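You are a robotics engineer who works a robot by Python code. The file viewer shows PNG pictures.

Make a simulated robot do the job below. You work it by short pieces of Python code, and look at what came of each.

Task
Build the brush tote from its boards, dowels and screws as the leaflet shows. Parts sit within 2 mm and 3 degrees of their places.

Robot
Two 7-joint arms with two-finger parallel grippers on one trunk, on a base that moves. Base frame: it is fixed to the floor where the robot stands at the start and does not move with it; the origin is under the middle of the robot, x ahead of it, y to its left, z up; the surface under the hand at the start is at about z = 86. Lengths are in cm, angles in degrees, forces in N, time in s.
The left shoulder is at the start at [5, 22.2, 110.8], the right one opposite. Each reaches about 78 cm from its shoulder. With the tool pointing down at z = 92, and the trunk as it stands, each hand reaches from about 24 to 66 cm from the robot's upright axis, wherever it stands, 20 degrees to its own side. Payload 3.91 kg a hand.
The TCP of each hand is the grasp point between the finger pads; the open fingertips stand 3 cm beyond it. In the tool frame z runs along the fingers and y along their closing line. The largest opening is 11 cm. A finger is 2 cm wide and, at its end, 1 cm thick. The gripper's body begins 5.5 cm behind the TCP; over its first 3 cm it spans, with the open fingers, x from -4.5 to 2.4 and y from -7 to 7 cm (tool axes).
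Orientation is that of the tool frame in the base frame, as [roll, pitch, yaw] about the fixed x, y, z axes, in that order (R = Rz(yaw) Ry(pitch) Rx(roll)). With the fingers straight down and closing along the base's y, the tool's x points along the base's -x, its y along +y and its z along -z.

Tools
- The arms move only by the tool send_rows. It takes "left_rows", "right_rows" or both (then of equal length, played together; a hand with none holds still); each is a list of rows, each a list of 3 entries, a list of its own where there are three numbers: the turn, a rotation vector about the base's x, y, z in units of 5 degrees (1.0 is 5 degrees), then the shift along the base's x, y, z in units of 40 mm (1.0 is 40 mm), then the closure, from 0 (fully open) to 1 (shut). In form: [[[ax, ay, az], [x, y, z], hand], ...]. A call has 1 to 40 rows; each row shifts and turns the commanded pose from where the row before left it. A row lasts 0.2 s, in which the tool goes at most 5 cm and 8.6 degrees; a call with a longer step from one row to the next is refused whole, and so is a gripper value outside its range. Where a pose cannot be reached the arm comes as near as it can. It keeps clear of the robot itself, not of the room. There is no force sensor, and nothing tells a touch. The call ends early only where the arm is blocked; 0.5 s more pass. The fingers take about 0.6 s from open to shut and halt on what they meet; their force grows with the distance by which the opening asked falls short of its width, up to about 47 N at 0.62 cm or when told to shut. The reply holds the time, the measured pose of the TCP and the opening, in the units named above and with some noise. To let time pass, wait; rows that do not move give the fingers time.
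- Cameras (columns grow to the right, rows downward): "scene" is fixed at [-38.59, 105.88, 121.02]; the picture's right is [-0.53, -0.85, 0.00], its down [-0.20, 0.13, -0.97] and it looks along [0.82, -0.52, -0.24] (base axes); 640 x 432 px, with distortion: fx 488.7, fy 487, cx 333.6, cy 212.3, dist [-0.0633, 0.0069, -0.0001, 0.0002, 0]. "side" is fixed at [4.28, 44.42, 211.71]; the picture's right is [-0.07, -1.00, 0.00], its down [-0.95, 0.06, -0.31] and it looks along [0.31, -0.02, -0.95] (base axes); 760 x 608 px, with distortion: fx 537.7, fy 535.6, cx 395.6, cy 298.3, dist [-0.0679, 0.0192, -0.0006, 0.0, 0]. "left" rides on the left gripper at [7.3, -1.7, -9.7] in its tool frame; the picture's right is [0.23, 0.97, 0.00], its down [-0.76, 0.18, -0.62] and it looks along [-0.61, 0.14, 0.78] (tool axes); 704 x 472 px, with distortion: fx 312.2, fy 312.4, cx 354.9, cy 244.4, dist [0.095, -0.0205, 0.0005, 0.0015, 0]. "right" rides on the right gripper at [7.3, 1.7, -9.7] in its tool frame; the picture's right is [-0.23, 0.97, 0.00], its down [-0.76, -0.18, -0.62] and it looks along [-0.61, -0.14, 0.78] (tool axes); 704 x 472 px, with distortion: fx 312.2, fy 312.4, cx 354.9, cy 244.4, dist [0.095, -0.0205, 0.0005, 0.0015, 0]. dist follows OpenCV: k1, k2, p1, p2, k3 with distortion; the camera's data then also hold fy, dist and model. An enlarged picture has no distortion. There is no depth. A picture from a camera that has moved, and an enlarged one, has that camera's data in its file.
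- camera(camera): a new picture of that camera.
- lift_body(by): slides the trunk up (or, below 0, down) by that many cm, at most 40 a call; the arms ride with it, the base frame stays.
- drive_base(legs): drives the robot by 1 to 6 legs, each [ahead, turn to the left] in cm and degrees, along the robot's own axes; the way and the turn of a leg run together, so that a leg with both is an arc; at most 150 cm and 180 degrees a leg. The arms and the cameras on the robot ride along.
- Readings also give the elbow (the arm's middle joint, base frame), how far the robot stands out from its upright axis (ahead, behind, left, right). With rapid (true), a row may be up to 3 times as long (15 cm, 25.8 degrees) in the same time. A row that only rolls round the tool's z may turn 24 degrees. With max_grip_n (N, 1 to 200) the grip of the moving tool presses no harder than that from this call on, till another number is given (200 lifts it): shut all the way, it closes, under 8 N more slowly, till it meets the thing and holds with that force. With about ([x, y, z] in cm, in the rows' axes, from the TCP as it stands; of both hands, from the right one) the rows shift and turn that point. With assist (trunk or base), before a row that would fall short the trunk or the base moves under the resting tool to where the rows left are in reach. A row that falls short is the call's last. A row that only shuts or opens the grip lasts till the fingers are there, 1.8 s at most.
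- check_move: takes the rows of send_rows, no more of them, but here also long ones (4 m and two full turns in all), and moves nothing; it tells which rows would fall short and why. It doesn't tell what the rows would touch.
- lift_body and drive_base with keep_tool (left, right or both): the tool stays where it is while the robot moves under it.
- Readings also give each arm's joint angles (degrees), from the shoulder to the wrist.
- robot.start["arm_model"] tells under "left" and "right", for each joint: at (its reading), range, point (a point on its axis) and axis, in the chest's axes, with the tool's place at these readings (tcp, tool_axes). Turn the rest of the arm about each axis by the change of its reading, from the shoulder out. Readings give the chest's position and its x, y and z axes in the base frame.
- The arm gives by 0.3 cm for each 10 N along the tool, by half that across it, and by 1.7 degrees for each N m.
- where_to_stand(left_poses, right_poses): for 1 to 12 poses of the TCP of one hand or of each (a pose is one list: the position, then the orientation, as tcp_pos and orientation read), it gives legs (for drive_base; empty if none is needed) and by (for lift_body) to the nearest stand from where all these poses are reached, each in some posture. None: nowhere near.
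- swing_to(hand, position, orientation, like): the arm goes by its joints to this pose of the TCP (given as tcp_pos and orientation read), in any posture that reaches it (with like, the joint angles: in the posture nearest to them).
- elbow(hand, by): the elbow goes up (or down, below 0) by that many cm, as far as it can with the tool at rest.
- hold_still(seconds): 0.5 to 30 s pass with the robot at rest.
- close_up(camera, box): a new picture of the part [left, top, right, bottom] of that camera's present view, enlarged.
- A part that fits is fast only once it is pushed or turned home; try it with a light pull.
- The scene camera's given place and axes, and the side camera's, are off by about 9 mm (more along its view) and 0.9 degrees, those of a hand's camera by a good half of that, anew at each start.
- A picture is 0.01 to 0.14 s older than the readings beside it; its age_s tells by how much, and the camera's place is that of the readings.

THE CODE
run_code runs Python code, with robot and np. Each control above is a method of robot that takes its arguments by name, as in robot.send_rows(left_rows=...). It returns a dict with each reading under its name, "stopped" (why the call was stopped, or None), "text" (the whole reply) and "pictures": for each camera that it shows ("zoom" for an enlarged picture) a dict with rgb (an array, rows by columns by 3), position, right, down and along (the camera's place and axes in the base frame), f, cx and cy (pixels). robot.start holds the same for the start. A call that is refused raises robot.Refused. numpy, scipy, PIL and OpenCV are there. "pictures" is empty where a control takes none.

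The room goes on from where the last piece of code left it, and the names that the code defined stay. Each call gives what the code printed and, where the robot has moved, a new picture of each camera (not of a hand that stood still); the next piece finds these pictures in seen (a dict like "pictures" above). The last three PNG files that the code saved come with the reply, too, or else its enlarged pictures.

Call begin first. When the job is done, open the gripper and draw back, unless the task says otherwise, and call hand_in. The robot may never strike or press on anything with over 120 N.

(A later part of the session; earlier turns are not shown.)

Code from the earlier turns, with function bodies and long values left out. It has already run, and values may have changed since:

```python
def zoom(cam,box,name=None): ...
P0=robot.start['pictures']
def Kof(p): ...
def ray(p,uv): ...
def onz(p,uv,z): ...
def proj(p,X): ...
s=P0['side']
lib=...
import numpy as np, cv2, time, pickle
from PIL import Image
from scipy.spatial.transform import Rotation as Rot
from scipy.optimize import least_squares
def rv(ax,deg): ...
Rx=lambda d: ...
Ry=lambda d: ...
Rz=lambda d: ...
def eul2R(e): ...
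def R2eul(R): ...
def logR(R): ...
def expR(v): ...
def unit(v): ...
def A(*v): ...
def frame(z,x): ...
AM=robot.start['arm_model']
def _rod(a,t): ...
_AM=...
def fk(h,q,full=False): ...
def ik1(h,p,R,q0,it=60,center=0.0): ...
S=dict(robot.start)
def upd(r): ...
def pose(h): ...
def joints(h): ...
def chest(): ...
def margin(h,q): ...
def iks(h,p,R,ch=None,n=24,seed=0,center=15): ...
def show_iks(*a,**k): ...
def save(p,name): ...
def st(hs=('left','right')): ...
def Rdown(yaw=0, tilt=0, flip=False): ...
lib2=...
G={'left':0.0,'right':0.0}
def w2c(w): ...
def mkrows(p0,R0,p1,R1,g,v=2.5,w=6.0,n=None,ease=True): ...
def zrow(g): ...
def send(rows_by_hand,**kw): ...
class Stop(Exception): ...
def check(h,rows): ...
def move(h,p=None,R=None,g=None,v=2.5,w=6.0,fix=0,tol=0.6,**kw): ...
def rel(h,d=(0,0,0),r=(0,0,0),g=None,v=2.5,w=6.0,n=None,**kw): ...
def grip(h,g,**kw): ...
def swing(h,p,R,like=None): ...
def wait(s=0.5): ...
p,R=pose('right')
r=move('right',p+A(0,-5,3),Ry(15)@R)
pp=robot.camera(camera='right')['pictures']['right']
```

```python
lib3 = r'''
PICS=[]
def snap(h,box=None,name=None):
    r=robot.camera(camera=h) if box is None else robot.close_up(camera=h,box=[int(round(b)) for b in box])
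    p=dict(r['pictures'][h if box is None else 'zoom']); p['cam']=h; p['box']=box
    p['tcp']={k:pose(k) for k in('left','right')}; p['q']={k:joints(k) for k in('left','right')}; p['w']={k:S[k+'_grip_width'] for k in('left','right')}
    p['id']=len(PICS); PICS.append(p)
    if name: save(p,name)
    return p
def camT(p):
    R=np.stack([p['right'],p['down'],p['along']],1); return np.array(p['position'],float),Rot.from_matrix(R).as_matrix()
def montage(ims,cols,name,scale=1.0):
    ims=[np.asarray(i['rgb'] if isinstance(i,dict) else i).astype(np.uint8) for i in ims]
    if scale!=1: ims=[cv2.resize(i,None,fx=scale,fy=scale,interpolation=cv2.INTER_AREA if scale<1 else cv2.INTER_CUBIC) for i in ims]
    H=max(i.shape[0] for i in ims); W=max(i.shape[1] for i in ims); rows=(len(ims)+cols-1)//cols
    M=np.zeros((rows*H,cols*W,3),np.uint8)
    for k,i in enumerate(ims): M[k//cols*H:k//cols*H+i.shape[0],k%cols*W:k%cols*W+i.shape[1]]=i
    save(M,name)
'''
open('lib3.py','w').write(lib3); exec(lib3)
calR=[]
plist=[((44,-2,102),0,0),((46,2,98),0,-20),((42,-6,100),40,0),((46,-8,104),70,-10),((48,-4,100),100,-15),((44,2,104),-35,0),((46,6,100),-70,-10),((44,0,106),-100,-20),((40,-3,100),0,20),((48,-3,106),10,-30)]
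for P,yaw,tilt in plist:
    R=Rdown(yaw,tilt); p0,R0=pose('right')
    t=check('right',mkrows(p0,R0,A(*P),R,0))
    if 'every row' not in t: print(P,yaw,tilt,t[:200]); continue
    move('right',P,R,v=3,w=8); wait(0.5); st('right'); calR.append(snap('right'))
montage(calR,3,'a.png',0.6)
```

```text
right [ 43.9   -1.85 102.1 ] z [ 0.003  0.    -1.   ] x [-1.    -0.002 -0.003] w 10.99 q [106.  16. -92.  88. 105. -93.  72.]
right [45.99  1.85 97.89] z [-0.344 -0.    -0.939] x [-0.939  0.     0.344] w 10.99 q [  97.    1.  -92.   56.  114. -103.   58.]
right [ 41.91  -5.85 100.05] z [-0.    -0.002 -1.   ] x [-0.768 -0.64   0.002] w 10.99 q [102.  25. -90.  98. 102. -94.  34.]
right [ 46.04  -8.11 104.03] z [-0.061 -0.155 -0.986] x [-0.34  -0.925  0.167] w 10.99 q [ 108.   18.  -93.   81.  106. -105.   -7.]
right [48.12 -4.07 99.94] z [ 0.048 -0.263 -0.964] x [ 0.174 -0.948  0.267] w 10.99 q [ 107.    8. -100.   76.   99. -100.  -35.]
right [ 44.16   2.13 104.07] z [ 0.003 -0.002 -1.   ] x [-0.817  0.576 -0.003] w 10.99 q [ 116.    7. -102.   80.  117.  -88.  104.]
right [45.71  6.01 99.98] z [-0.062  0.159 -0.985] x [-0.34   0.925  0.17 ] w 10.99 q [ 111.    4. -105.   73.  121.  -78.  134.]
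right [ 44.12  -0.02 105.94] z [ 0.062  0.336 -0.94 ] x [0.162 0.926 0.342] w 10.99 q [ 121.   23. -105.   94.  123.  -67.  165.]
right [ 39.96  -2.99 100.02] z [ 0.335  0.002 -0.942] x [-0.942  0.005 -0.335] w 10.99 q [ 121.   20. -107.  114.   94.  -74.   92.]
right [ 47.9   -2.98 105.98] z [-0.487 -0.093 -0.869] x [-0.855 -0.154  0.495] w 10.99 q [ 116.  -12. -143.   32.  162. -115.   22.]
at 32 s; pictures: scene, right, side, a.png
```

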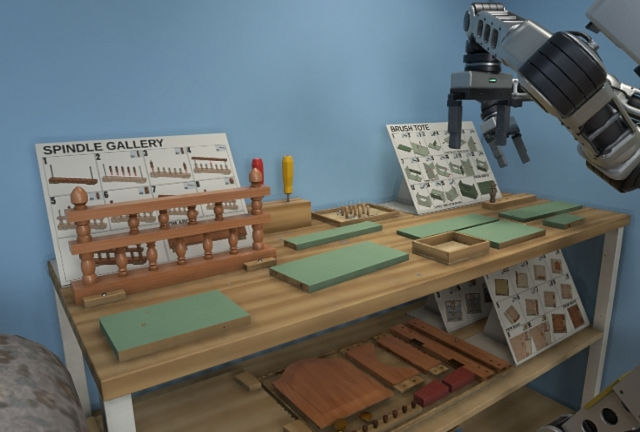

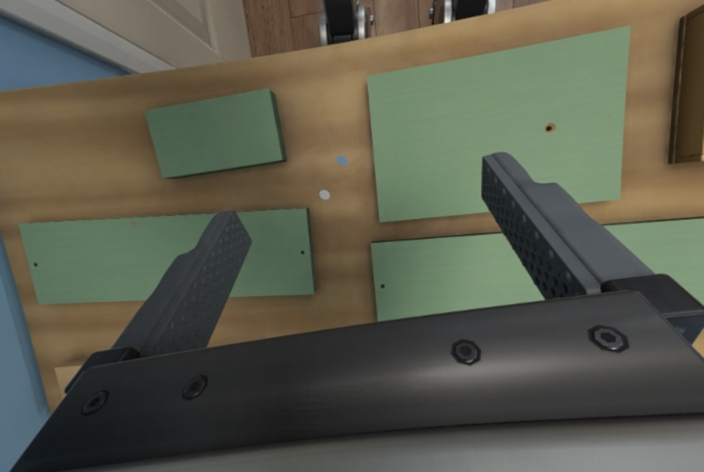

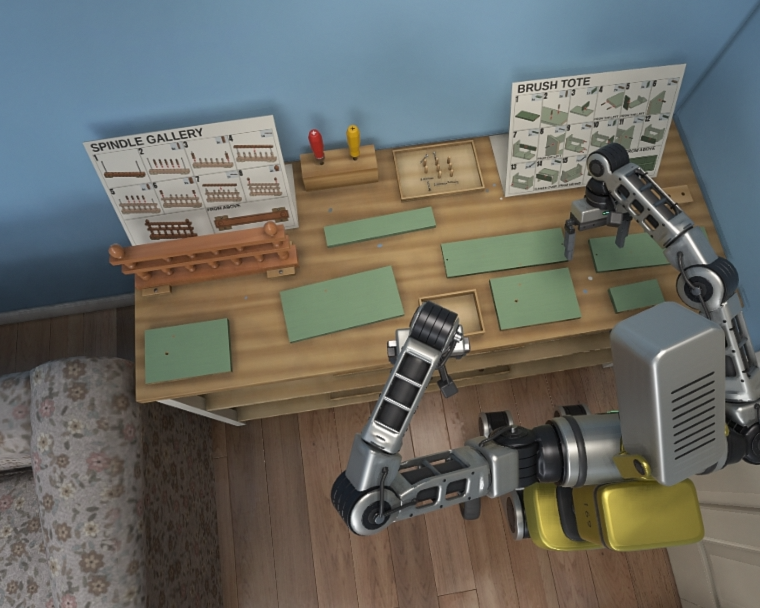

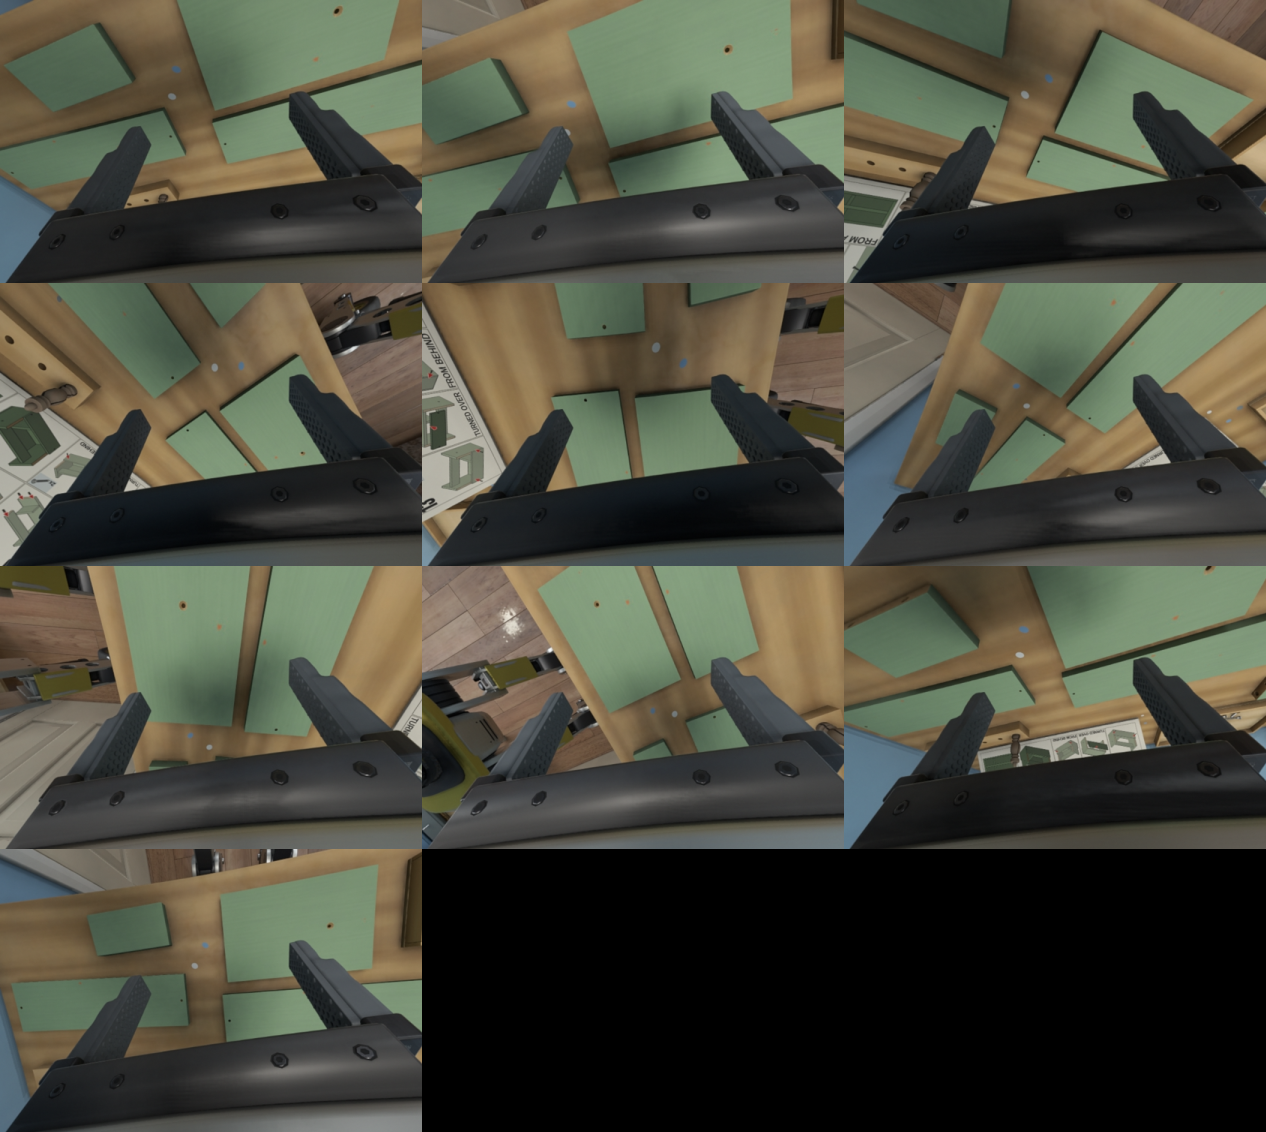

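```python
lib4 = r'''
def blob(p,uv,kind,win=14):
    im=np.asarray(p['rgb']).astype(np.float32); u,v=int(round(uv[0])),int(round(uv[1])); H,W=im.shape[:2]
    if u<6 or v<6 or u>W-7 or v>H-7: return None
    x0,y0=max(0,u-win),max(0,v-win); w=im[y0:v+win+1,x0:u+win+1]; sm=w.sum(2)+1
    if kind=='blue': s=(w[...,2]-w[...,0])/sm*300
    elif kind=='white': s=w[...,2].copy()
    elif kind=='orange': s=(w[...,0]-w[...,1])/sm*600
    elif kind=='dark': s=-w[...,1]
    s=cv2.GaussianBlur(s,(0,0),0.6); s-=np.median(s); mx=s.max()
    if mx<15: return None
    n,lab,stt,cen=cv2.connectedComponentsWithStats((s>0.45*mx).astype(np.uint8))
    best=None
    for k in range(1,n):
        x,y,ww,hh,a=stt[k]
        if x==0 or y==0 or x+ww==s.shape[1] or y+hh==s.shape[0] or a<3: continue
        d=np.hypot(cen[k][0]+x0-uv[0],cen[k][1]+y0-uv[1])
        if best is None or d<best[0]: best=(d,k)
    if best is None: return None
    m=cv2.dilate((lab==best[1]).astype(np.uint8),np.ones((3,3),np.uint8))>0
    wt=np.clip(s/mx-0.2,0,0.6)*m; yy,xx=np.mgrid[:s.shape[0],:s.shape[1]]
    return np.array([(wt*xx).sum()/wt.sum()+x0,(wt*yy).sum()/wt.sum()+y0])
CAL={k:np.zeros(6) for k in('left','right','side','scene')}
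def camC(p,d=None):
    o,R=camT(p); d=CAL[p['cam']] if d is None else d
    return o+R@d[:3],R@expR(d[3:])
def Kof(p): return np.array([[p['f'],0,p['cx']],[0,p.get('fy',p['f']),p['cy']],[0,0,1.]])
def proj(p,X,d=None):
    o,R=camC(p,d); C=(np.array(X,float).reshape(-1,3)-o)@R
    x=C[:,0]/C[:,2]; y=C[:,1]/C[:,2]; k1,k2,p1,p2,k3=p.get('dist',[0]*5); r2=x*x+y*y; f=1+k1*r2+k2*r2*r2
    xd=x*f+2*p1*x*y+p2*(r2+2*x*x); yd=y*f+p1*(r2+2*y*y)+2*p2*x*y
    return np.stack([p['f']*xd+p['cx'],p.get('fy',p['f'])*yd+p['cy']],1)
def ray(p,uv,d=None):
    uv=np.array(uv,float).reshape(-1,1,2); o,R=camC(p,d)
    n=cv2.undistortPointsIter(uv,Kof(p),np.array(p.get('dist',[0]*5),float),None,None,(3,50,1e-9)).reshape(-1,2)
    return o,np.c_[n,np.ones(len(n))]@R.T
def onz(p,uv,z):
    o,D=ray(p,uv); t=(z-o[2])/D[:,2]; return o+D*t[:,None]
def onplane(p,uv,P,n):
    o,D=ray(p,uv); t=((np.array(P)-o)@n)/(D@n); return o+D*t[:,None]
def tri(obs):
    M=np.zeros((3,3)); b=np.zeros(3); L=[]
    for p,uv in obs:
        o,D=ray(p,uv); d=unit(D[0]); Q=np.eye(3)-np.outer(d,d); M+=Q; b+=Q@o; L.append((Q,o))
    X=np.linalg.solve(M,b); return X,np.array([np.linalg.norm(Q@(X-o)) for Q,o in L])
'''
open('lib4.py','w').write(lib4); exec(lib4)
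q=calR[-1]
FE={'blue':('blue',onz(q,(342,160),86)[0]),'white':('white',onz(q,(324,195),86)[0]),'s2a':('dark',onz(q,(302,252),87)[0]),'s1a':('dark',onz(q,(382,286),87)[0]),'s2b':('dark',onz(q,(35,264),87)[0])}
q=calR[0]
FE['oB']=('orange',onz(q,(526,98),87.6)[0])
q=calR[1]; FE['oS1']=('orange',onz(q,((708-422)/.6,144/.6),87)[0])
q=calR[2]; FE['oS2']=('orange',onz(q,((919-844)/.6,99/.6),87)[0])
print(FE)
def detect(pics,FE,win=14):
    O=[]
    for p in pics:
        for k,(kind,X) in FE.items():
            uv=proj(p,X)[0]
            if uv[1]>370-uv[0]*0.13: continue
            b=blob(p,uv,kind,win)
            if b is not None: O.append((p,k,b))
    return O
def bundle(O,FE,cams,fixed=()):
    ks=[k for k in FE if k not in fixed and sum(o[1]==k for o in O)>=2]
    O=[o for o in O if o[1] in ks or o[1] in fixed]
    x0=np.r_[np.concatenate([CAL[c] for c in cams]),np.concatenate([FE[k][1] for k in ks]) if ks else []]
    nc=6*len(cams)
    def res(x):
        D={c:x[6*i:6*i+6] for i,c in enumerate(cams)}; X={k:x[nc+3*i:nc+3*i+3] for i,k in enumerate(ks)}
        return np.concatenate([proj(p,X.get(k,FE[k][1]),D.get(p['cam']))[0]-uv for p,k,uv in O])
    r=least_squares(res,x0,loss='soft_l1',f_scale=0.7)
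    for i,c in enumerate(cams): CAL[c]=r.x[6*i:6*i+6]
    for i,k in enumerate(ks): FE[k]=(FE[k][0],r.x[nc+3*i:nc+3*i+3])
    return O,r.fun.reshape(-1,2)
O=detect(calR,FE,18); O,e=bundle(O,FE,['right']); print(CAL['right'],len(O))
O=detect(calR,FE,11); O,e=bundle(O,FE,['right']); print(CAL['right'],len(O))
for p in calR: print(p['id'],[(k,e[i].round(1).tolist()) for i,(pp,k,uv) in enumerate(O) if pp is p])
for k in FE: print(k,FE[k][1])
```

```text
{'blue': ('blue', array([42.787, -6.517, 86.   ])), 'white': ('white', array([46.192, -8.499, 86.   ])), 's2a': ('dark', array([ 51.982, -10.842,  87.   ])), 's1a': ('dark', array([55.534, -2.58 , 87.   ])), 's2b': ('dark', array([ 53.238, -40.392,  87.   ])), 'oB': ('orange', array([45.359, 10.039, 87.6  ])), 'oS1': ('orange', array([51.053,  9.094, 87.   ])), 'oS2': ('orange', array([ 52.61 , -20.064,  87.   ]))}
[ 0.08  -0.29  -0.089 -0.574 -0.264  0.046] 61
[ 0.078 -0.29  -0.096 -0.573 -0.261  0.048] 60
0 [('blue', [0.6, 0.2]), ('white', [0.6, 0.2]), ('s2a', [0.3, 0.3]), ('s1a', [0.5, 0.3]), ('s2b', [0.3, 0.2]), ('oB', [1.1, 0.1])]
1 [('blue', [-0.2, -0.1]), ('white', [-2.9, 0.6]), ('s1a', [-0.3, -0.2]), ('oS1', [-0.5, -0.2]), ('oS2', [-0.3, -0.3])]
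2 [('blue', [0.5, -0.5]), ('white', [0.6, -0.5]), ('s2a', [0.5, -0.3]), ('s1a', [0.4, -0.4]), ('oB', [0.6, -0.9]), ('oS1', [0.7, -0.5]), ('oS2', [0.3, -0.1])]
3 [('blue', [-0.4, 0.4]), ('white', [-0.3, 0.3]), ('s2a', [-0.1, 0.3]), ('s1a', [-0.4, 0.1]), ('oB', [-0.6, -0.2]), ('oS1', [-0.3, -0.0]), ('oS2', [-0.5, 0.2])]
4 [('blue', [0.4, 0.1]), ('white', [0.6, 0.3]), ('s2a', [0.8, -0.1]), ('s1a', [0.5, 0.2]), ('oS1', [0.8, -0.0])]
5 [('blue', [-0.1, 0.1]), ('white', [-0.1, -0.0]), ('s2a', [-0.2, 0.1]), ('s1a', [-0.0, 0.2]), ('oB', [-0.2, 0.1]), ('oS1', [-0.0, 0.2]), ('oS2', [0.0, 0.0])]
6 [('blue', [-0.3, -0.0]), ('white', [-0.2, -0.2]), ('s1a', [0.0, -0.1]), ('oB', [-1.0, -0.1]), ('oS1', [-0.5, -0.2])]
7 [('blue', [0.5, -0.5]), ('white', [0.5, -0.5]), ('s2a', [0.4, -0.3]), ('oB', [0.3, -1.2]), ('oS1', [0.6, -1.5])]
8 [('blue', [-0.8, -0.0]), ('white', [-0.7, -0.2]), ('s2a', [-0.8, -0.1]), ('s1a', [-0.7, -0.1]), ('s2b', [-0.2, -0.0]), ('oB', [-0.9, 0.4]), ('oS1', [-0.8, 0.4])]
9 [('blue', [-0.2, 0.6]), ('white', [-0.1, 0.7]), ('s2a', [-0.3, 0.6]), ('s1a', [0.0, 1.0]), ('s2b', [-0.1, -0.2]), ('oS1', [1.2, 0.4])]
blue [42.865 -6.606 86.193]
white [46.213 -8.52  86.2  ]
s2a [ 51.994 -10.827  87.44 ]
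s1a [55.526 -2.613 87.421]
s2b [ 53.157 -40.021  87.618]
oB [45.288  9.967 87.836]
oS1 [50.702  8.984 87.471]
oS2 [ 52.056 -19.892  87.432]
at 32 s; pictures: none, as the robot has not moved
```

```python
move('right',(40,-22,108),Rdown(0,0),v=3,w=8); st()
for P,R in [((42,22,104),Rdown(0,0)),((42,22,104),Rdown(0,0,True))]:
    show_iks('left',A(*P),R)
    print()
p0,R0=pose('left'); print(check('left',mkrows(p0,R0,A(42,22,104),Rdown(0,0),0)))
```

```text
left [ 24.37  36.74 114.78] z [-0.002 -0.005 -1.   ] x [-1.    -0.     0.002] w 10.98 q [  28.  116.    7.  119.  -49.  108. -150.]
right [ 40.33 -21.8  108.07] z [-0.  0. -1.] x [-1. -0.  0.] w 10.99 q [ 140.   47. -122.  105.  122.  -88.   49.]
   margin 22 [ 119.   50. -104.  105.  110.  -93.   54.] elbow [ 23.  44. 121.]
   margin 21 [ 118.   50. -103.  105.  -70.   94. -126.] elbow [ 24.  44. 120.]
   margin 11 [-43. 136.  53. 105. 120. -81.  48.] elbow [ 21.  42. 126.]
   margin 11 [ -43.  136.   52.  105.  -59.   81. -132.] elbow [ 21.  42. 126.]

   margin 22 [ 120.   49. -106.  105.  -69.   93.   53.] elbow [ 23.  44. 121.]
   margin 19 [ 115.   50.  -99.  105.  108.  -96. -126.] elbow [ 24.  44. 119.]
   margin 12 [ -45.  135.   55.  105.  119.  -82. -132.] elbow [ 22.  42. 126.]
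   margin 10 [-42. 137.  50. 105. -58.  80.  47.] elbow [ 21.  42. 127.]

every row is in reach
at 34 s; pictures: scene, right, left, side
```

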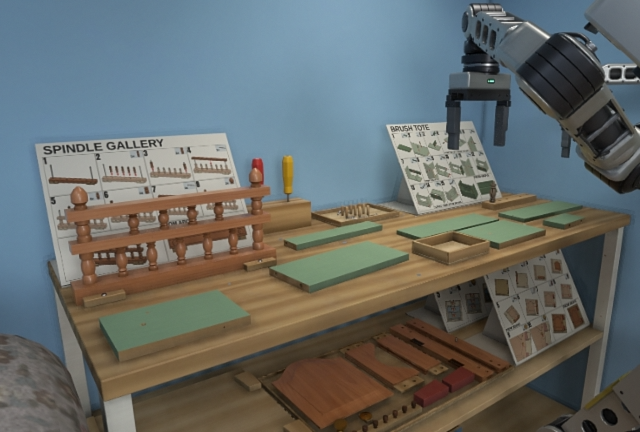

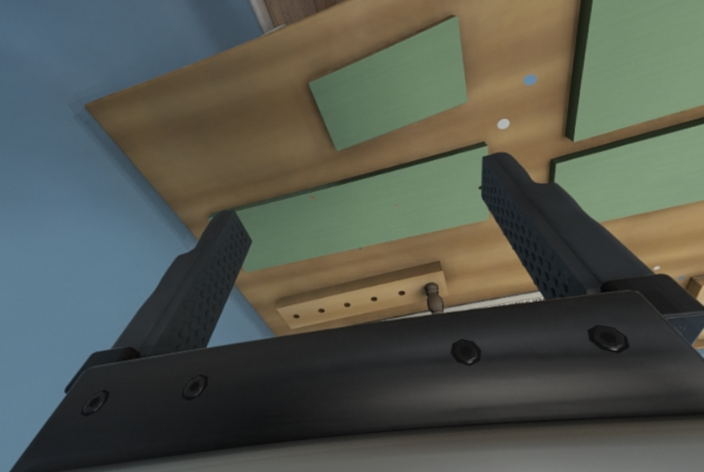

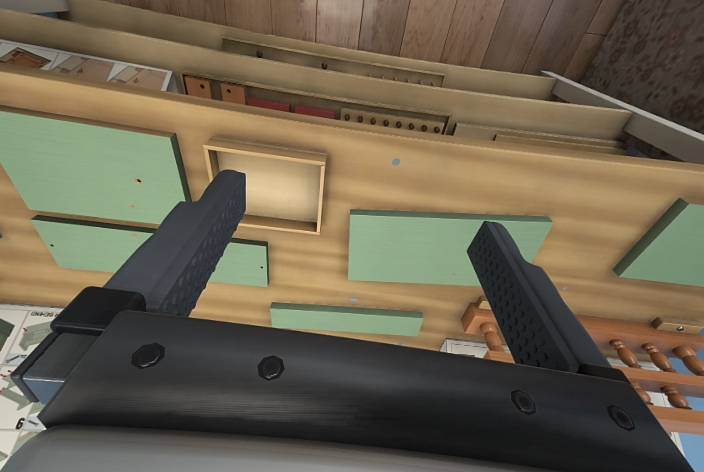

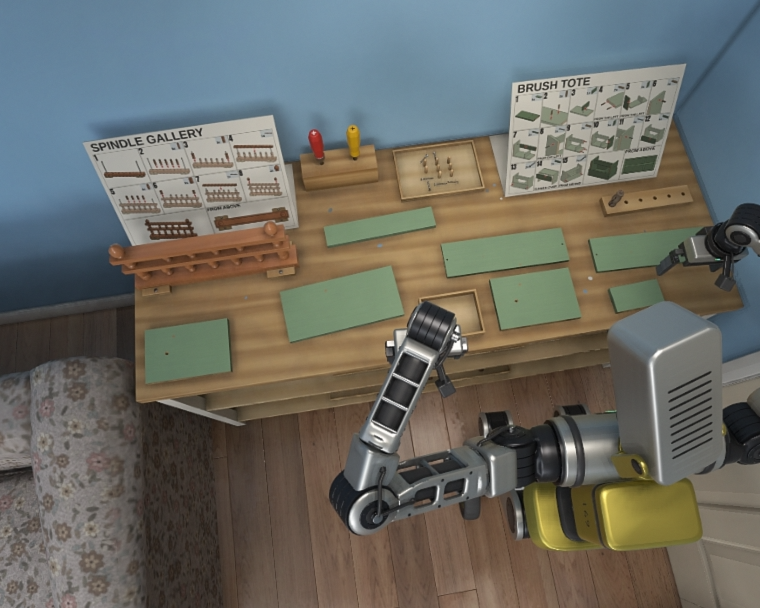

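```python
swing('left',(42,22,108),Rdown(0,0),like=[119,50,-104,105,110,-93,54]); st()
calL=[]
plist=[((44,14,102),0,0),((46,8,99),0,-20),((42,6,100),-40,0),((46,14,104),-70,-10),((48,8,100),-100,-15),((44,8,104),35,0),((46,2,100),70,-10),((46,8,106),100,-20),((40,8,100),0,20),((46,12,106),-10,-25)]
for P,yaw,tilt in plist:
    R=Rdown(yaw,tilt); p0,R0=pose('left')
    t=check('left',mkrows(p0,R0,A(*P),R,0))
    if 'every row' not in t: print(P,yaw,tilt,t[:200]); continue
    move('left',P,R,v=3,w=8); wait(0.5); st('left'); calL.append(snap('left'))
montage(calL,3,'a.png',0.5)
FEr=dict(FE)
OL=detect(calL,FE,18); OL,e=bundle(OL,FE,['left'],fixed=list(FE)); print(CAL['left'],len(OL))
OL=detect(calL,FE,11); FEl=dict(FE); OL,e=bundle(OL,FEl,['left']); print(CAL['left'],len(OL))
for p in calL: print(p['id'],[(k,e[i].round(1).tolist()) for i,(pp,k,uv) in enumerate(OL) if pp is p])
for k in FE: print(k,FEl[k][1],FEl[k][1]-FEr[k][1])
```

```text
t: 37.1
left_tcp_pos: [37.63, 21.02, 125.24]
left_orientation: [25.8, -66.8, 81.6]
left_grip_width: 10.98
left_joint angles: [59.8, 87.6, -42.1, 121.7, 22.6, 34.5, -81.9]
left_elbow: [7.75, 51.83, 110.57]
right_tcp_pos: [40.24, -22.11, 108.13]
right_orientation: [179.7, -0.1, 179.8]
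right_grip_width: 10.99
right_joint angles: [144.1, 44.2, -128.1, 104.6, 126.0, -86.0, 46.5]
right_elbow: [19.12, -41.69, 128.13]
trunk travel left (down, up): [-34.6, 13.6]
robot x, y, heading: [0.26, -0.05, 0.0]
stands out: [45.0, 29.3, 58.1, 49.2]
chest position: [0.06, -0.01, 110.44]
chest axes: [[1.0, 0.0, -0.0001], [0.0, 1.0, 0.0002], [0.0001, -0.0002, 1.0]]
stopped (right hand): the arm was blocked; the commanded pose is now the measured one
Traceback (most recent call last):
  File "code12", line 2, in <module>
    swing('left',(42,22,108),Rdown(0,0),like=[119,50,-104,105,110,-93,54]); st()
    ~~~~~^^^^^^^^^^^^^^^^^^^^^^^^^^^^^^^^^^^^^^^^^^^^^^^^^^^^^^^^^^^^^^^^^
Stop: swing
at 37 s; pictures: scene, right, left, side
```

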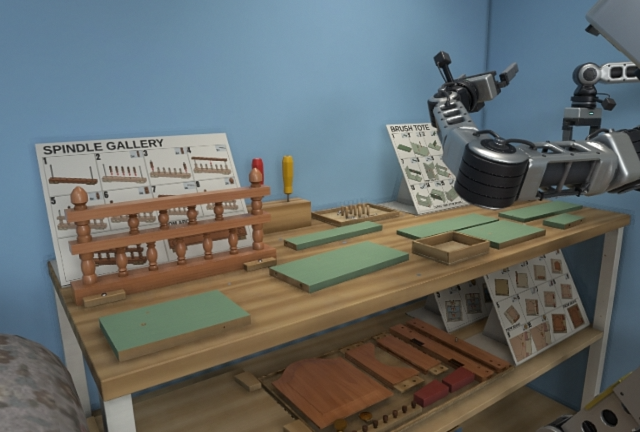

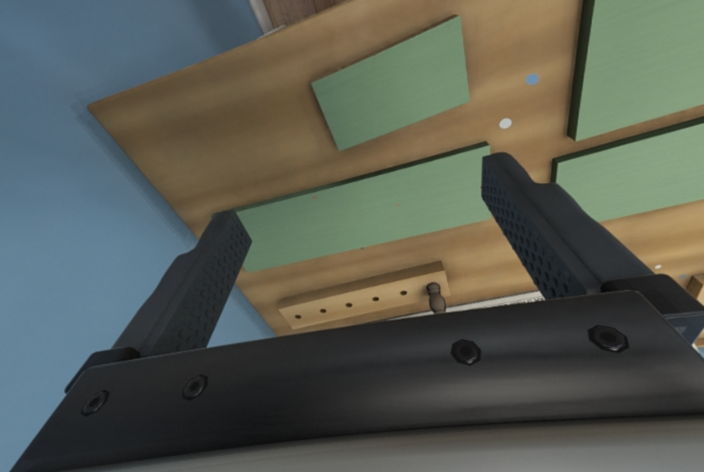

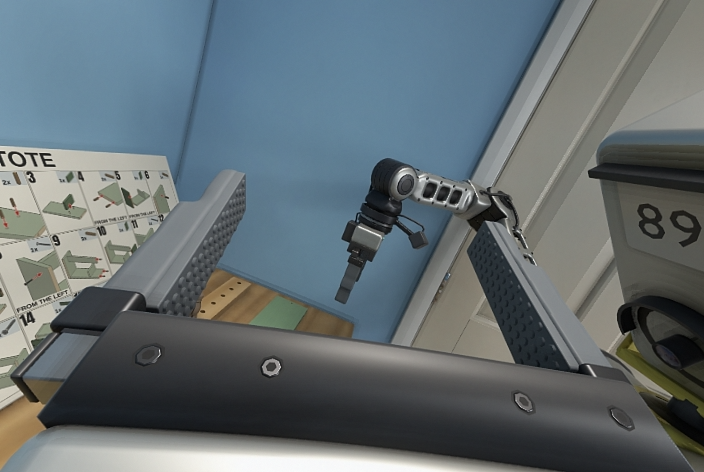

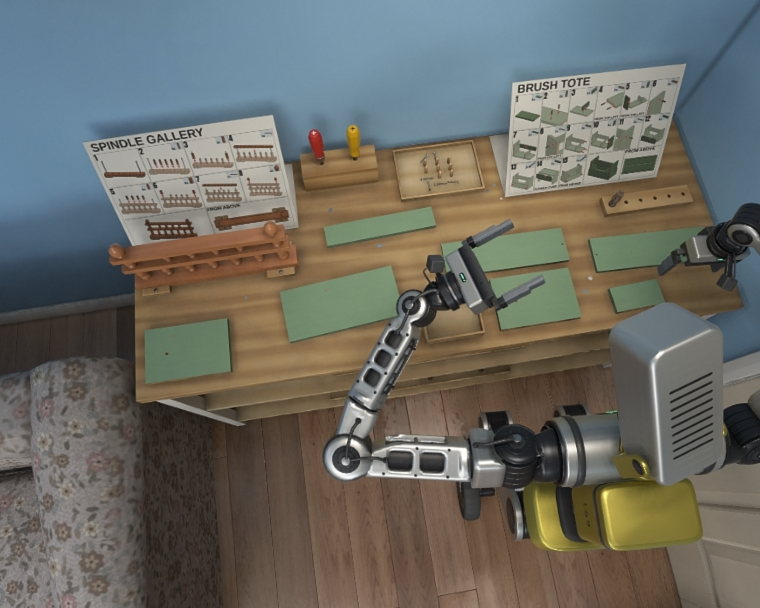

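```python
r=move('right',(44,-8,106),Rdown(0,0),v=2,w=8); print(r['text'])
pl=snap('left'); 
sd=snap('side')
print(onz(sd,[(700,600),(668,500),(690,560)],0))
```

```text
t: 39.2
left_tcp_pos: [37.63, 21.04, 125.21]
left_orientation: [25.8, -66.8, 81.6]
left_grip_width: 10.98
left_joint angles: [59.7, 87.6, -42.2, 121.8, 22.7, 34.6, -82.2]
left_elbow: [8.21, 51.88, 110.42]
right_tcp_pos: [43.92, -7.82, 105.84]
right_orientation: [-179.9, 0.0, -180.0]
right_grip_width: 10.99
right_joint angles: [130.9, 20.6, -118.2, 90.8, 128.2, -80.7, 57.2]
right_elbow: [27.21, -30.9, 128.32]
right joints allow a turn about the tool's z of: [130.0, -240.0]
trunk travel left (down, up): [-34.6, 13.6]
robot x, y, heading: [0.26, -0.04, 0.0]
stands out: [48.7, 29.3, 58.1, 38.0]
chest position: [0.03, -0.01, 110.49]
chest axes: [[1.0, 0.0, -0.0001], [0.0, 1.0, 0.0], [0.0001, 0.0, 1.0]]
[[-49.142 -62.385   0.   ]
 [-13.904 -57.417   0.   ]
 [-35.483 -61.485   0.   ]]
at 39 s; pictures: scene, right, side
```

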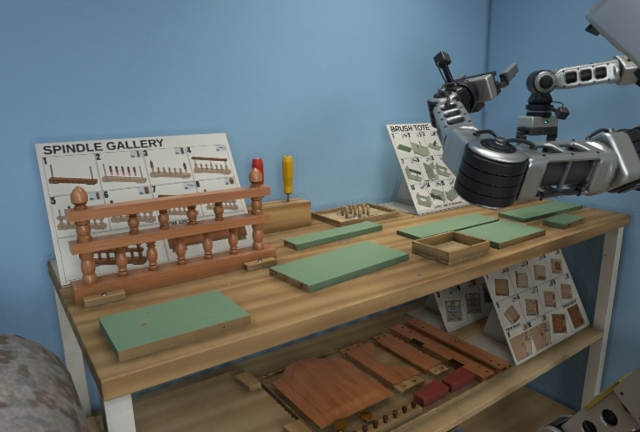

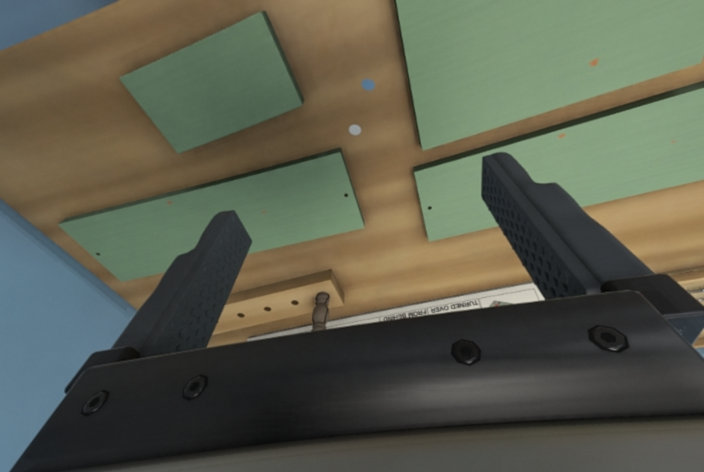

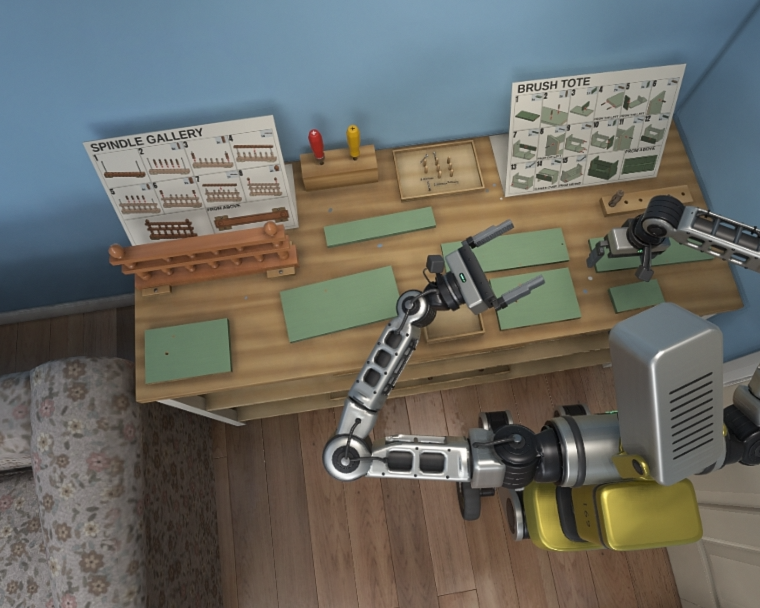

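```python
swing('left',(42,22,108),Rdown(0,0),like=[119,50,-104,105,110,-93,54]); st()
gap=[]
for P,yaw,tilt in [((36,34,102),-90,-25),((30,24,102),-100,-35)]:
    R=Rdown(yaw,tilt); p0,R0=pose('left')
    t=check('left',mkrows(p0,R0,A(*P),R,0)); print(t)
    if 'every row' not in t: continue
    move('left',P,R,v=3,w=8); wait(0.5); st('left'); gap.append(snap('left'))
montage(gap,2,'a.png')
```

```text
left [ 42.04  22.05 107.99] z [-0.    -0.002 -1.   ] x [-1.     0.003  0.   ] w 10.98 q [ 120.   49.  -98.  101.  112. -101.   52.]
right [ 44.01  -7.95 105.95] z [ 0.002 -0.    -1.   ] x [-1.    -0.    -0.002] w 10.99 q [ 131.   20. -119.   91.  129.  -80.   57.]
every row is in reach
left [ 36.05  33.99 101.88] z [ 0.005  0.421 -0.907] x [-0.002  0.907  0.421] w 10.98 q [ 126.   64. -114.  121.   92. -110.  -39.]
every row is in reach
left [ 29.82  23.98 102.1 ] z [ 0.098  0.562 -0.821] x [0.138 0.809 0.571] w 10.98 q [ 134.   41. -118.  136.  106. -104.  -17.]
at 48 s; pictures: scene, left, side, a.png
```

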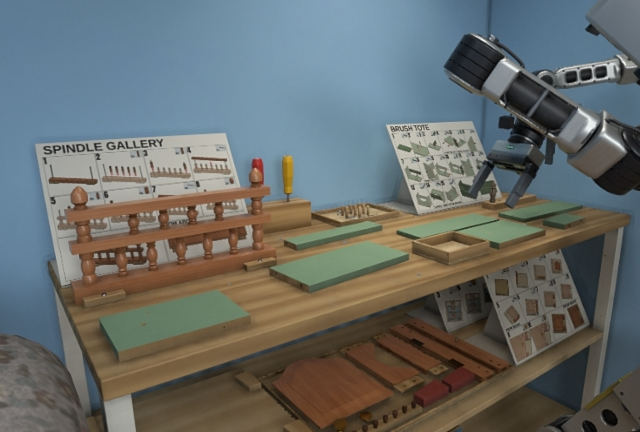

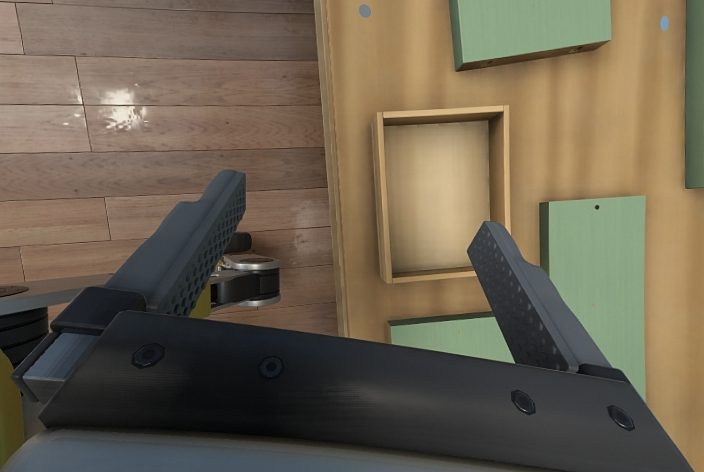

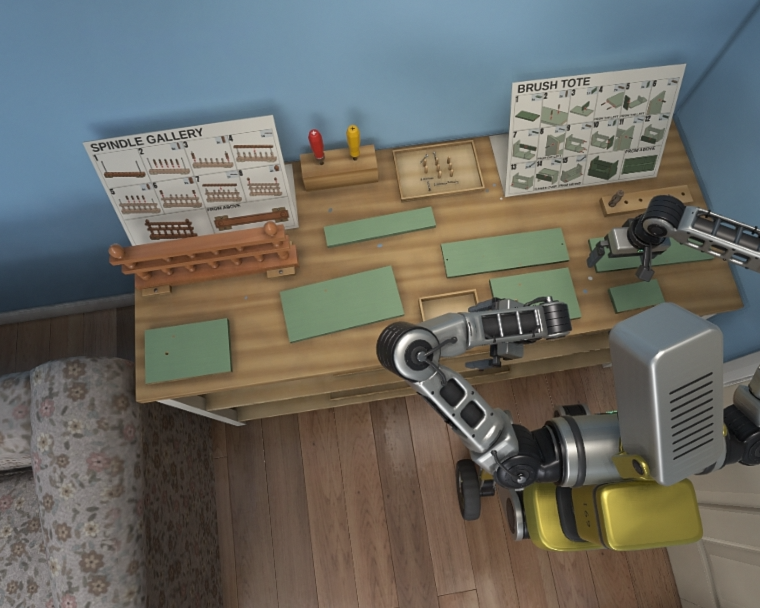

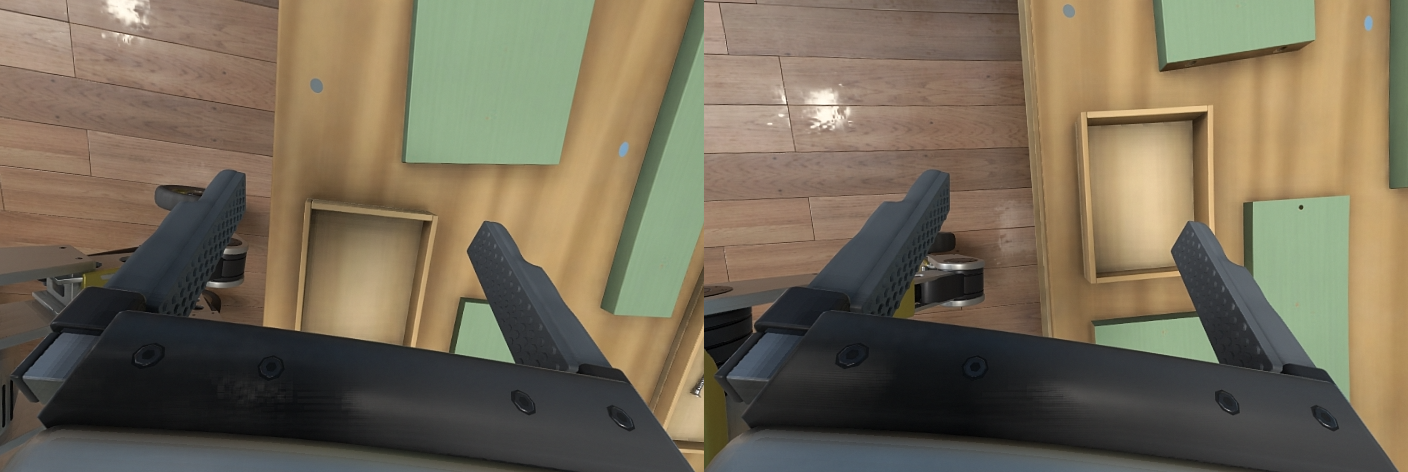

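```python
sd=snap('side'); sc=snap('scene'); pL0=dict(P0['left']); pL0['cam']='left'
sd0=dict(P0['side']); sd0['cam']='side'
print('knee',tri([(gap[1],(280,285)),(gap[0],(247,262)),(sd0,(495,411))]))
for z in (20,25,30,35,40): print(z,onz(gap[1],(280,285),z),onz(sd0,(495,411),z),onz(sc,(532,425),z))
def line3(p1,a,p2,b):
    out=[]
    o,D=ray(p2,b); n=np.cross(D[0],D[1])
    return onplane(p1,a,o,n)
print('mid shelf',line3(sc,[(400,428),(592,333)],pL0,[(200,59),(560,101)]))
print('top edge',onz(gap[1],[(316,0),(340,330)],86.2),onz(gap[0],[(280,0),(266,320)],86.2))
z1=zoom('side',[230,340,520,440],'a.png')
save(cv2.resize(np.asarray(pL0['rgb'])[:200],None,fx=2,fy=2,interpolation=cv2.INTER_CUBIC),'b.png')
```

```text
knee (array([20.653, 10.541, 39.581]), array([1.184, 0.177, 1.249]))
20 [[18.532  5.292 20.   ]] [[22.39   8.099 20.   ]] [[ 38.154 -16.55   20.   ]]
25 [[19.048  6.324 25.   ]] [[21.918  9.046 25.   ]] [[ 34.355 -10.49   25.   ]]
30 [[19.564  7.356 30.   ]] [[21.446  9.994 30.   ]] [[30.557 -4.43  30.   ]]
35 [[20.081  8.389 35.   ]] [[20.973 10.941 35.   ]] [[26.759  1.629 35.   ]]
40 [[20.597  9.421 40.   ]] [[20.501 11.888 40.   ]] [[22.96   7.689 40.   ]]
mid shelf [[ 30.801  44.844  49.98 ]
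 [ 46.343 -60.439  35.861]]
top edge [[28.432 42.466 86.2  ]
 [30.764 14.733 86.2  ]] [[29.284 46.951 86.2  ]
 [31.684 21.437 86.2  ]]
at 48 s; pictures: a.png, b.png
```

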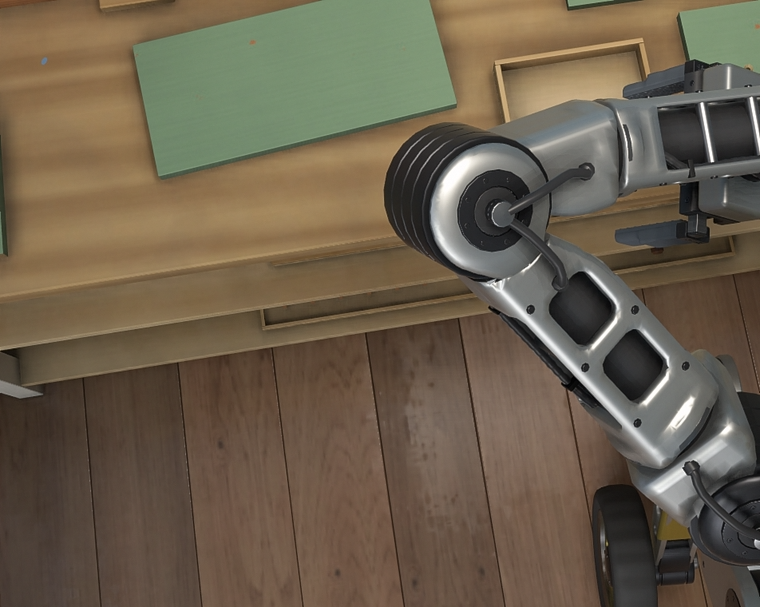

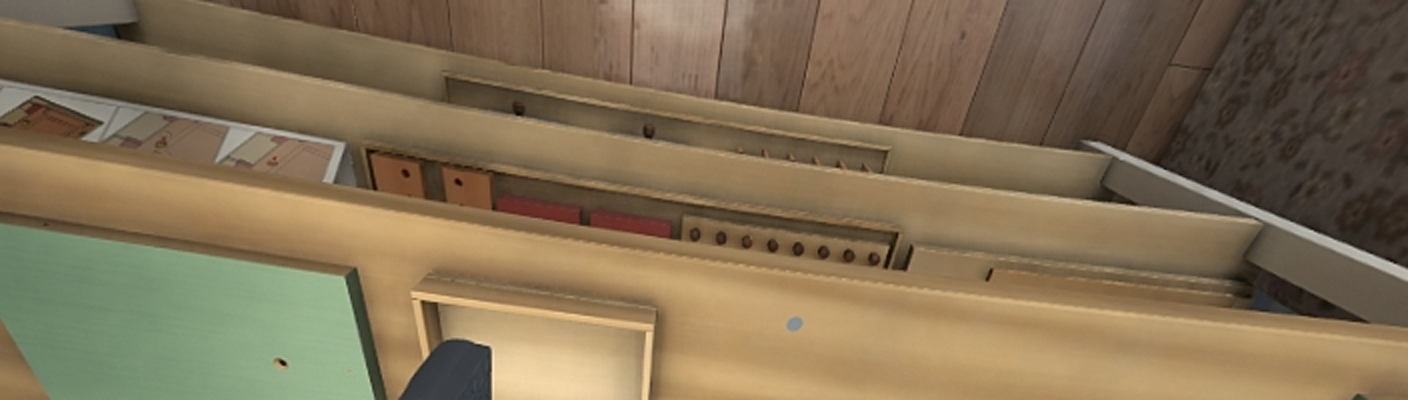

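```python
move('left',(38,22,112),Rdown(0,0),v=3,w=8)
move('right',(42,-8,112),Rdown(0,0),v=3,w=8)
r=upd(robot.drive_base(legs=[[0,90],[38,0],[0,-85.4]])); print(r['text'])
```

```text
t: 63.2
left_tcp_pos: [36.23, 62.87, 112.07]
left_orientation: [-179.7, -0.1, -175.8]
left_grip_width: 10.98
left_joint angles: [145.3, 46.7, -120.7, 104.5, 127.3, -94.2, 48.8]
left_elbow: [14.6, 81.74, 127.8]
right_tcp_pos: [42.42, 33.07, 112.01]
right_orientation: [-180.0, 0.0, -175.5]
right_grip_width: 10.99
right_joint angles: [137.2, 21.1, -115.3, 88.8, 133.2, -87.9, 56.7]
right_elbow: [27.33, 8.52, 131.02]
trunk travel left (down, up): [-34.7, 13.6]
robot x, y, heading: [-0.29, 37.58, 4.3]
stands out: [46.7, 29.3, 50.0, 38.3]
chest position: [-0.06, 37.86, 110.52]
chest axes: [[0.997, 0.0771, 0.0], [-0.0771, 0.997, -0.0001], [0.0, 0.0001, 1.0]]
at 63 s; pictures: scene, right, left, side
```

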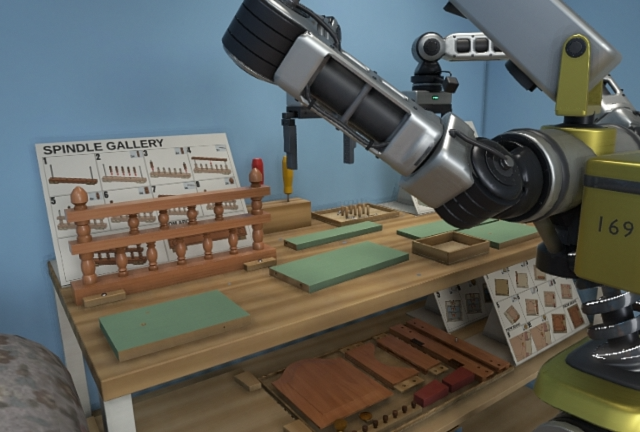

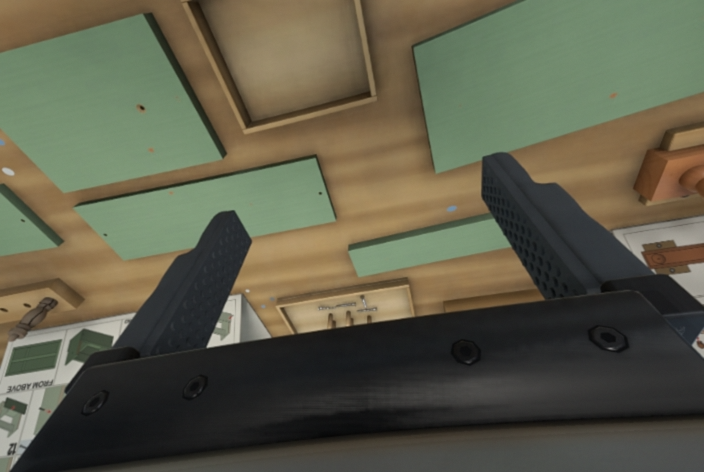

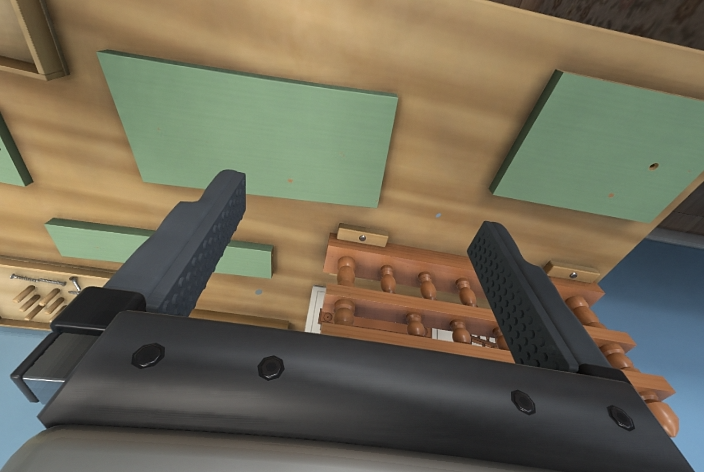

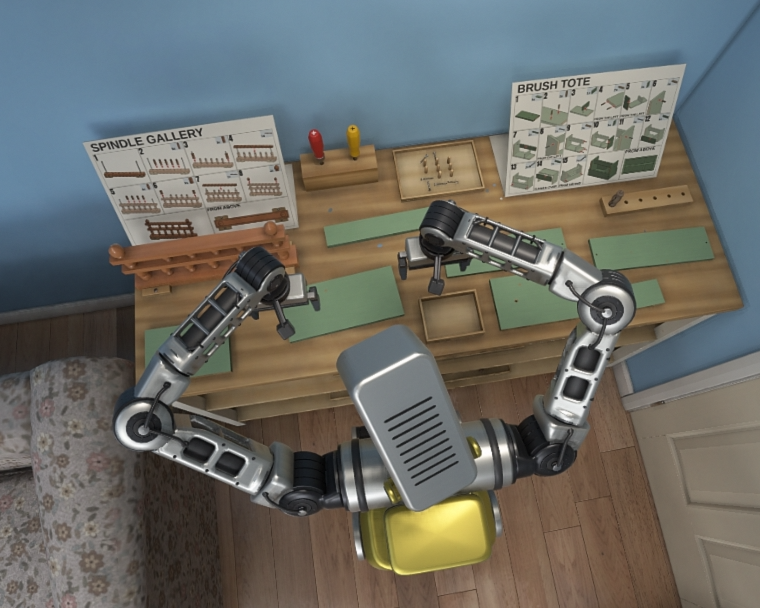

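```python
def trymove(h,P,R,**k):
    p0,R0=pose(h); t=check(h,mkrows(p0,R0,A(*P),R,G[h]))
    if 'every row' not in t: print('skip',P,t[:300]); return False
    move(h,P,R,**k); return True
move('right',(42,8,110),Rdown(4.6,0),v=3,w=8)
calL=[]
plist=[((42,50,104),0,0),((46,46,100),0,-25),((44,48,102),-40,-10),((44,48,104),-80,-20),((44,44,102),-110,-20),((42,48,106),35,-10),((44,44,102),70,-15),((44,44,106),95,-20),((40,46,102),0,15),((46,52,108),-10,-25)]
for P,yaw,tilt in plist:
    if trymove('left',P,Rdown(yaw,tilt),v=3,w=8):
        wait(0.5); st('left'); calL.append(snap('left'))
montage(calL,3,'a.png',0.6)
```

```text
left [ 42.04  50.01 103.95] z [ 0.002 -0.    -1.   ] x [-1.     0.002 -0.002] w 10.98 q [ 130.   24. -118.   96.  126.  -78.   55.]
left [ 45.83  45.83 100.08] z [-0.426  0.005 -0.905] x [-0.905  0.     0.426] w 10.98 q [ 111.    5. -117.   57.  137. -101.   41.]
left [ 44.16  48.02 102.1 ] z [-0.132  0.112 -0.985] x [-0.758  0.629  0.174] w 10.98 q [ 119.   15. -113.   82.  123.  -91.   14.]
left [ 44.09  48.15 103.83] z [-0.061  0.337 -0.94 ] x [-0.153  0.927  0.342] w 10.98 q [ 120.    9. -111.   81.  115. -100.  -22.]
left [ 44.01  43.95 102.01] z [ 0.114  0.322 -0.94 ] x [0.314 0.886 0.342] w 10.98 q [ 119.    6. -108.   86.  107.  -94.  -41.]
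left [ 41.75  48.   106.1 ] z [-0.141 -0.098 -0.985] x [-0.808 -0.564  0.172] w 10.98 q [ 130.   20. -119.   88.  138.  -82.   84.]
left [ 44.06  43.81 101.91] z [-0.087 -0.244 -0.966] x [-0.33  -0.908  0.259] w 10.98 q [ 123.   18. -118.   87.  137.  -70.  118.]
left [ 44.03  44.04 106.05] z [ 0.025 -0.336 -0.941] x [ 0.08  -0.938  0.337] w 10.98 q [ 131.   22. -120.   92.  140.  -63.  142.]
left [ 39.98  46.02 101.96] z [ 0.254 -0.006 -0.967] x [-0.967  0.002 -0.254] w 10.98 q [ 130.   23. -114.  112.  108.  -68.   76.]
left [ 45.78  51.91 108.  ] z [-0.417  0.078 -0.906] x [-0.893  0.151  0.424] w 10.98 q [ 116.   11. -111.   56.  132. -115.   30.]
at 91 s; pictures: scene, right, left, side, a.png
```

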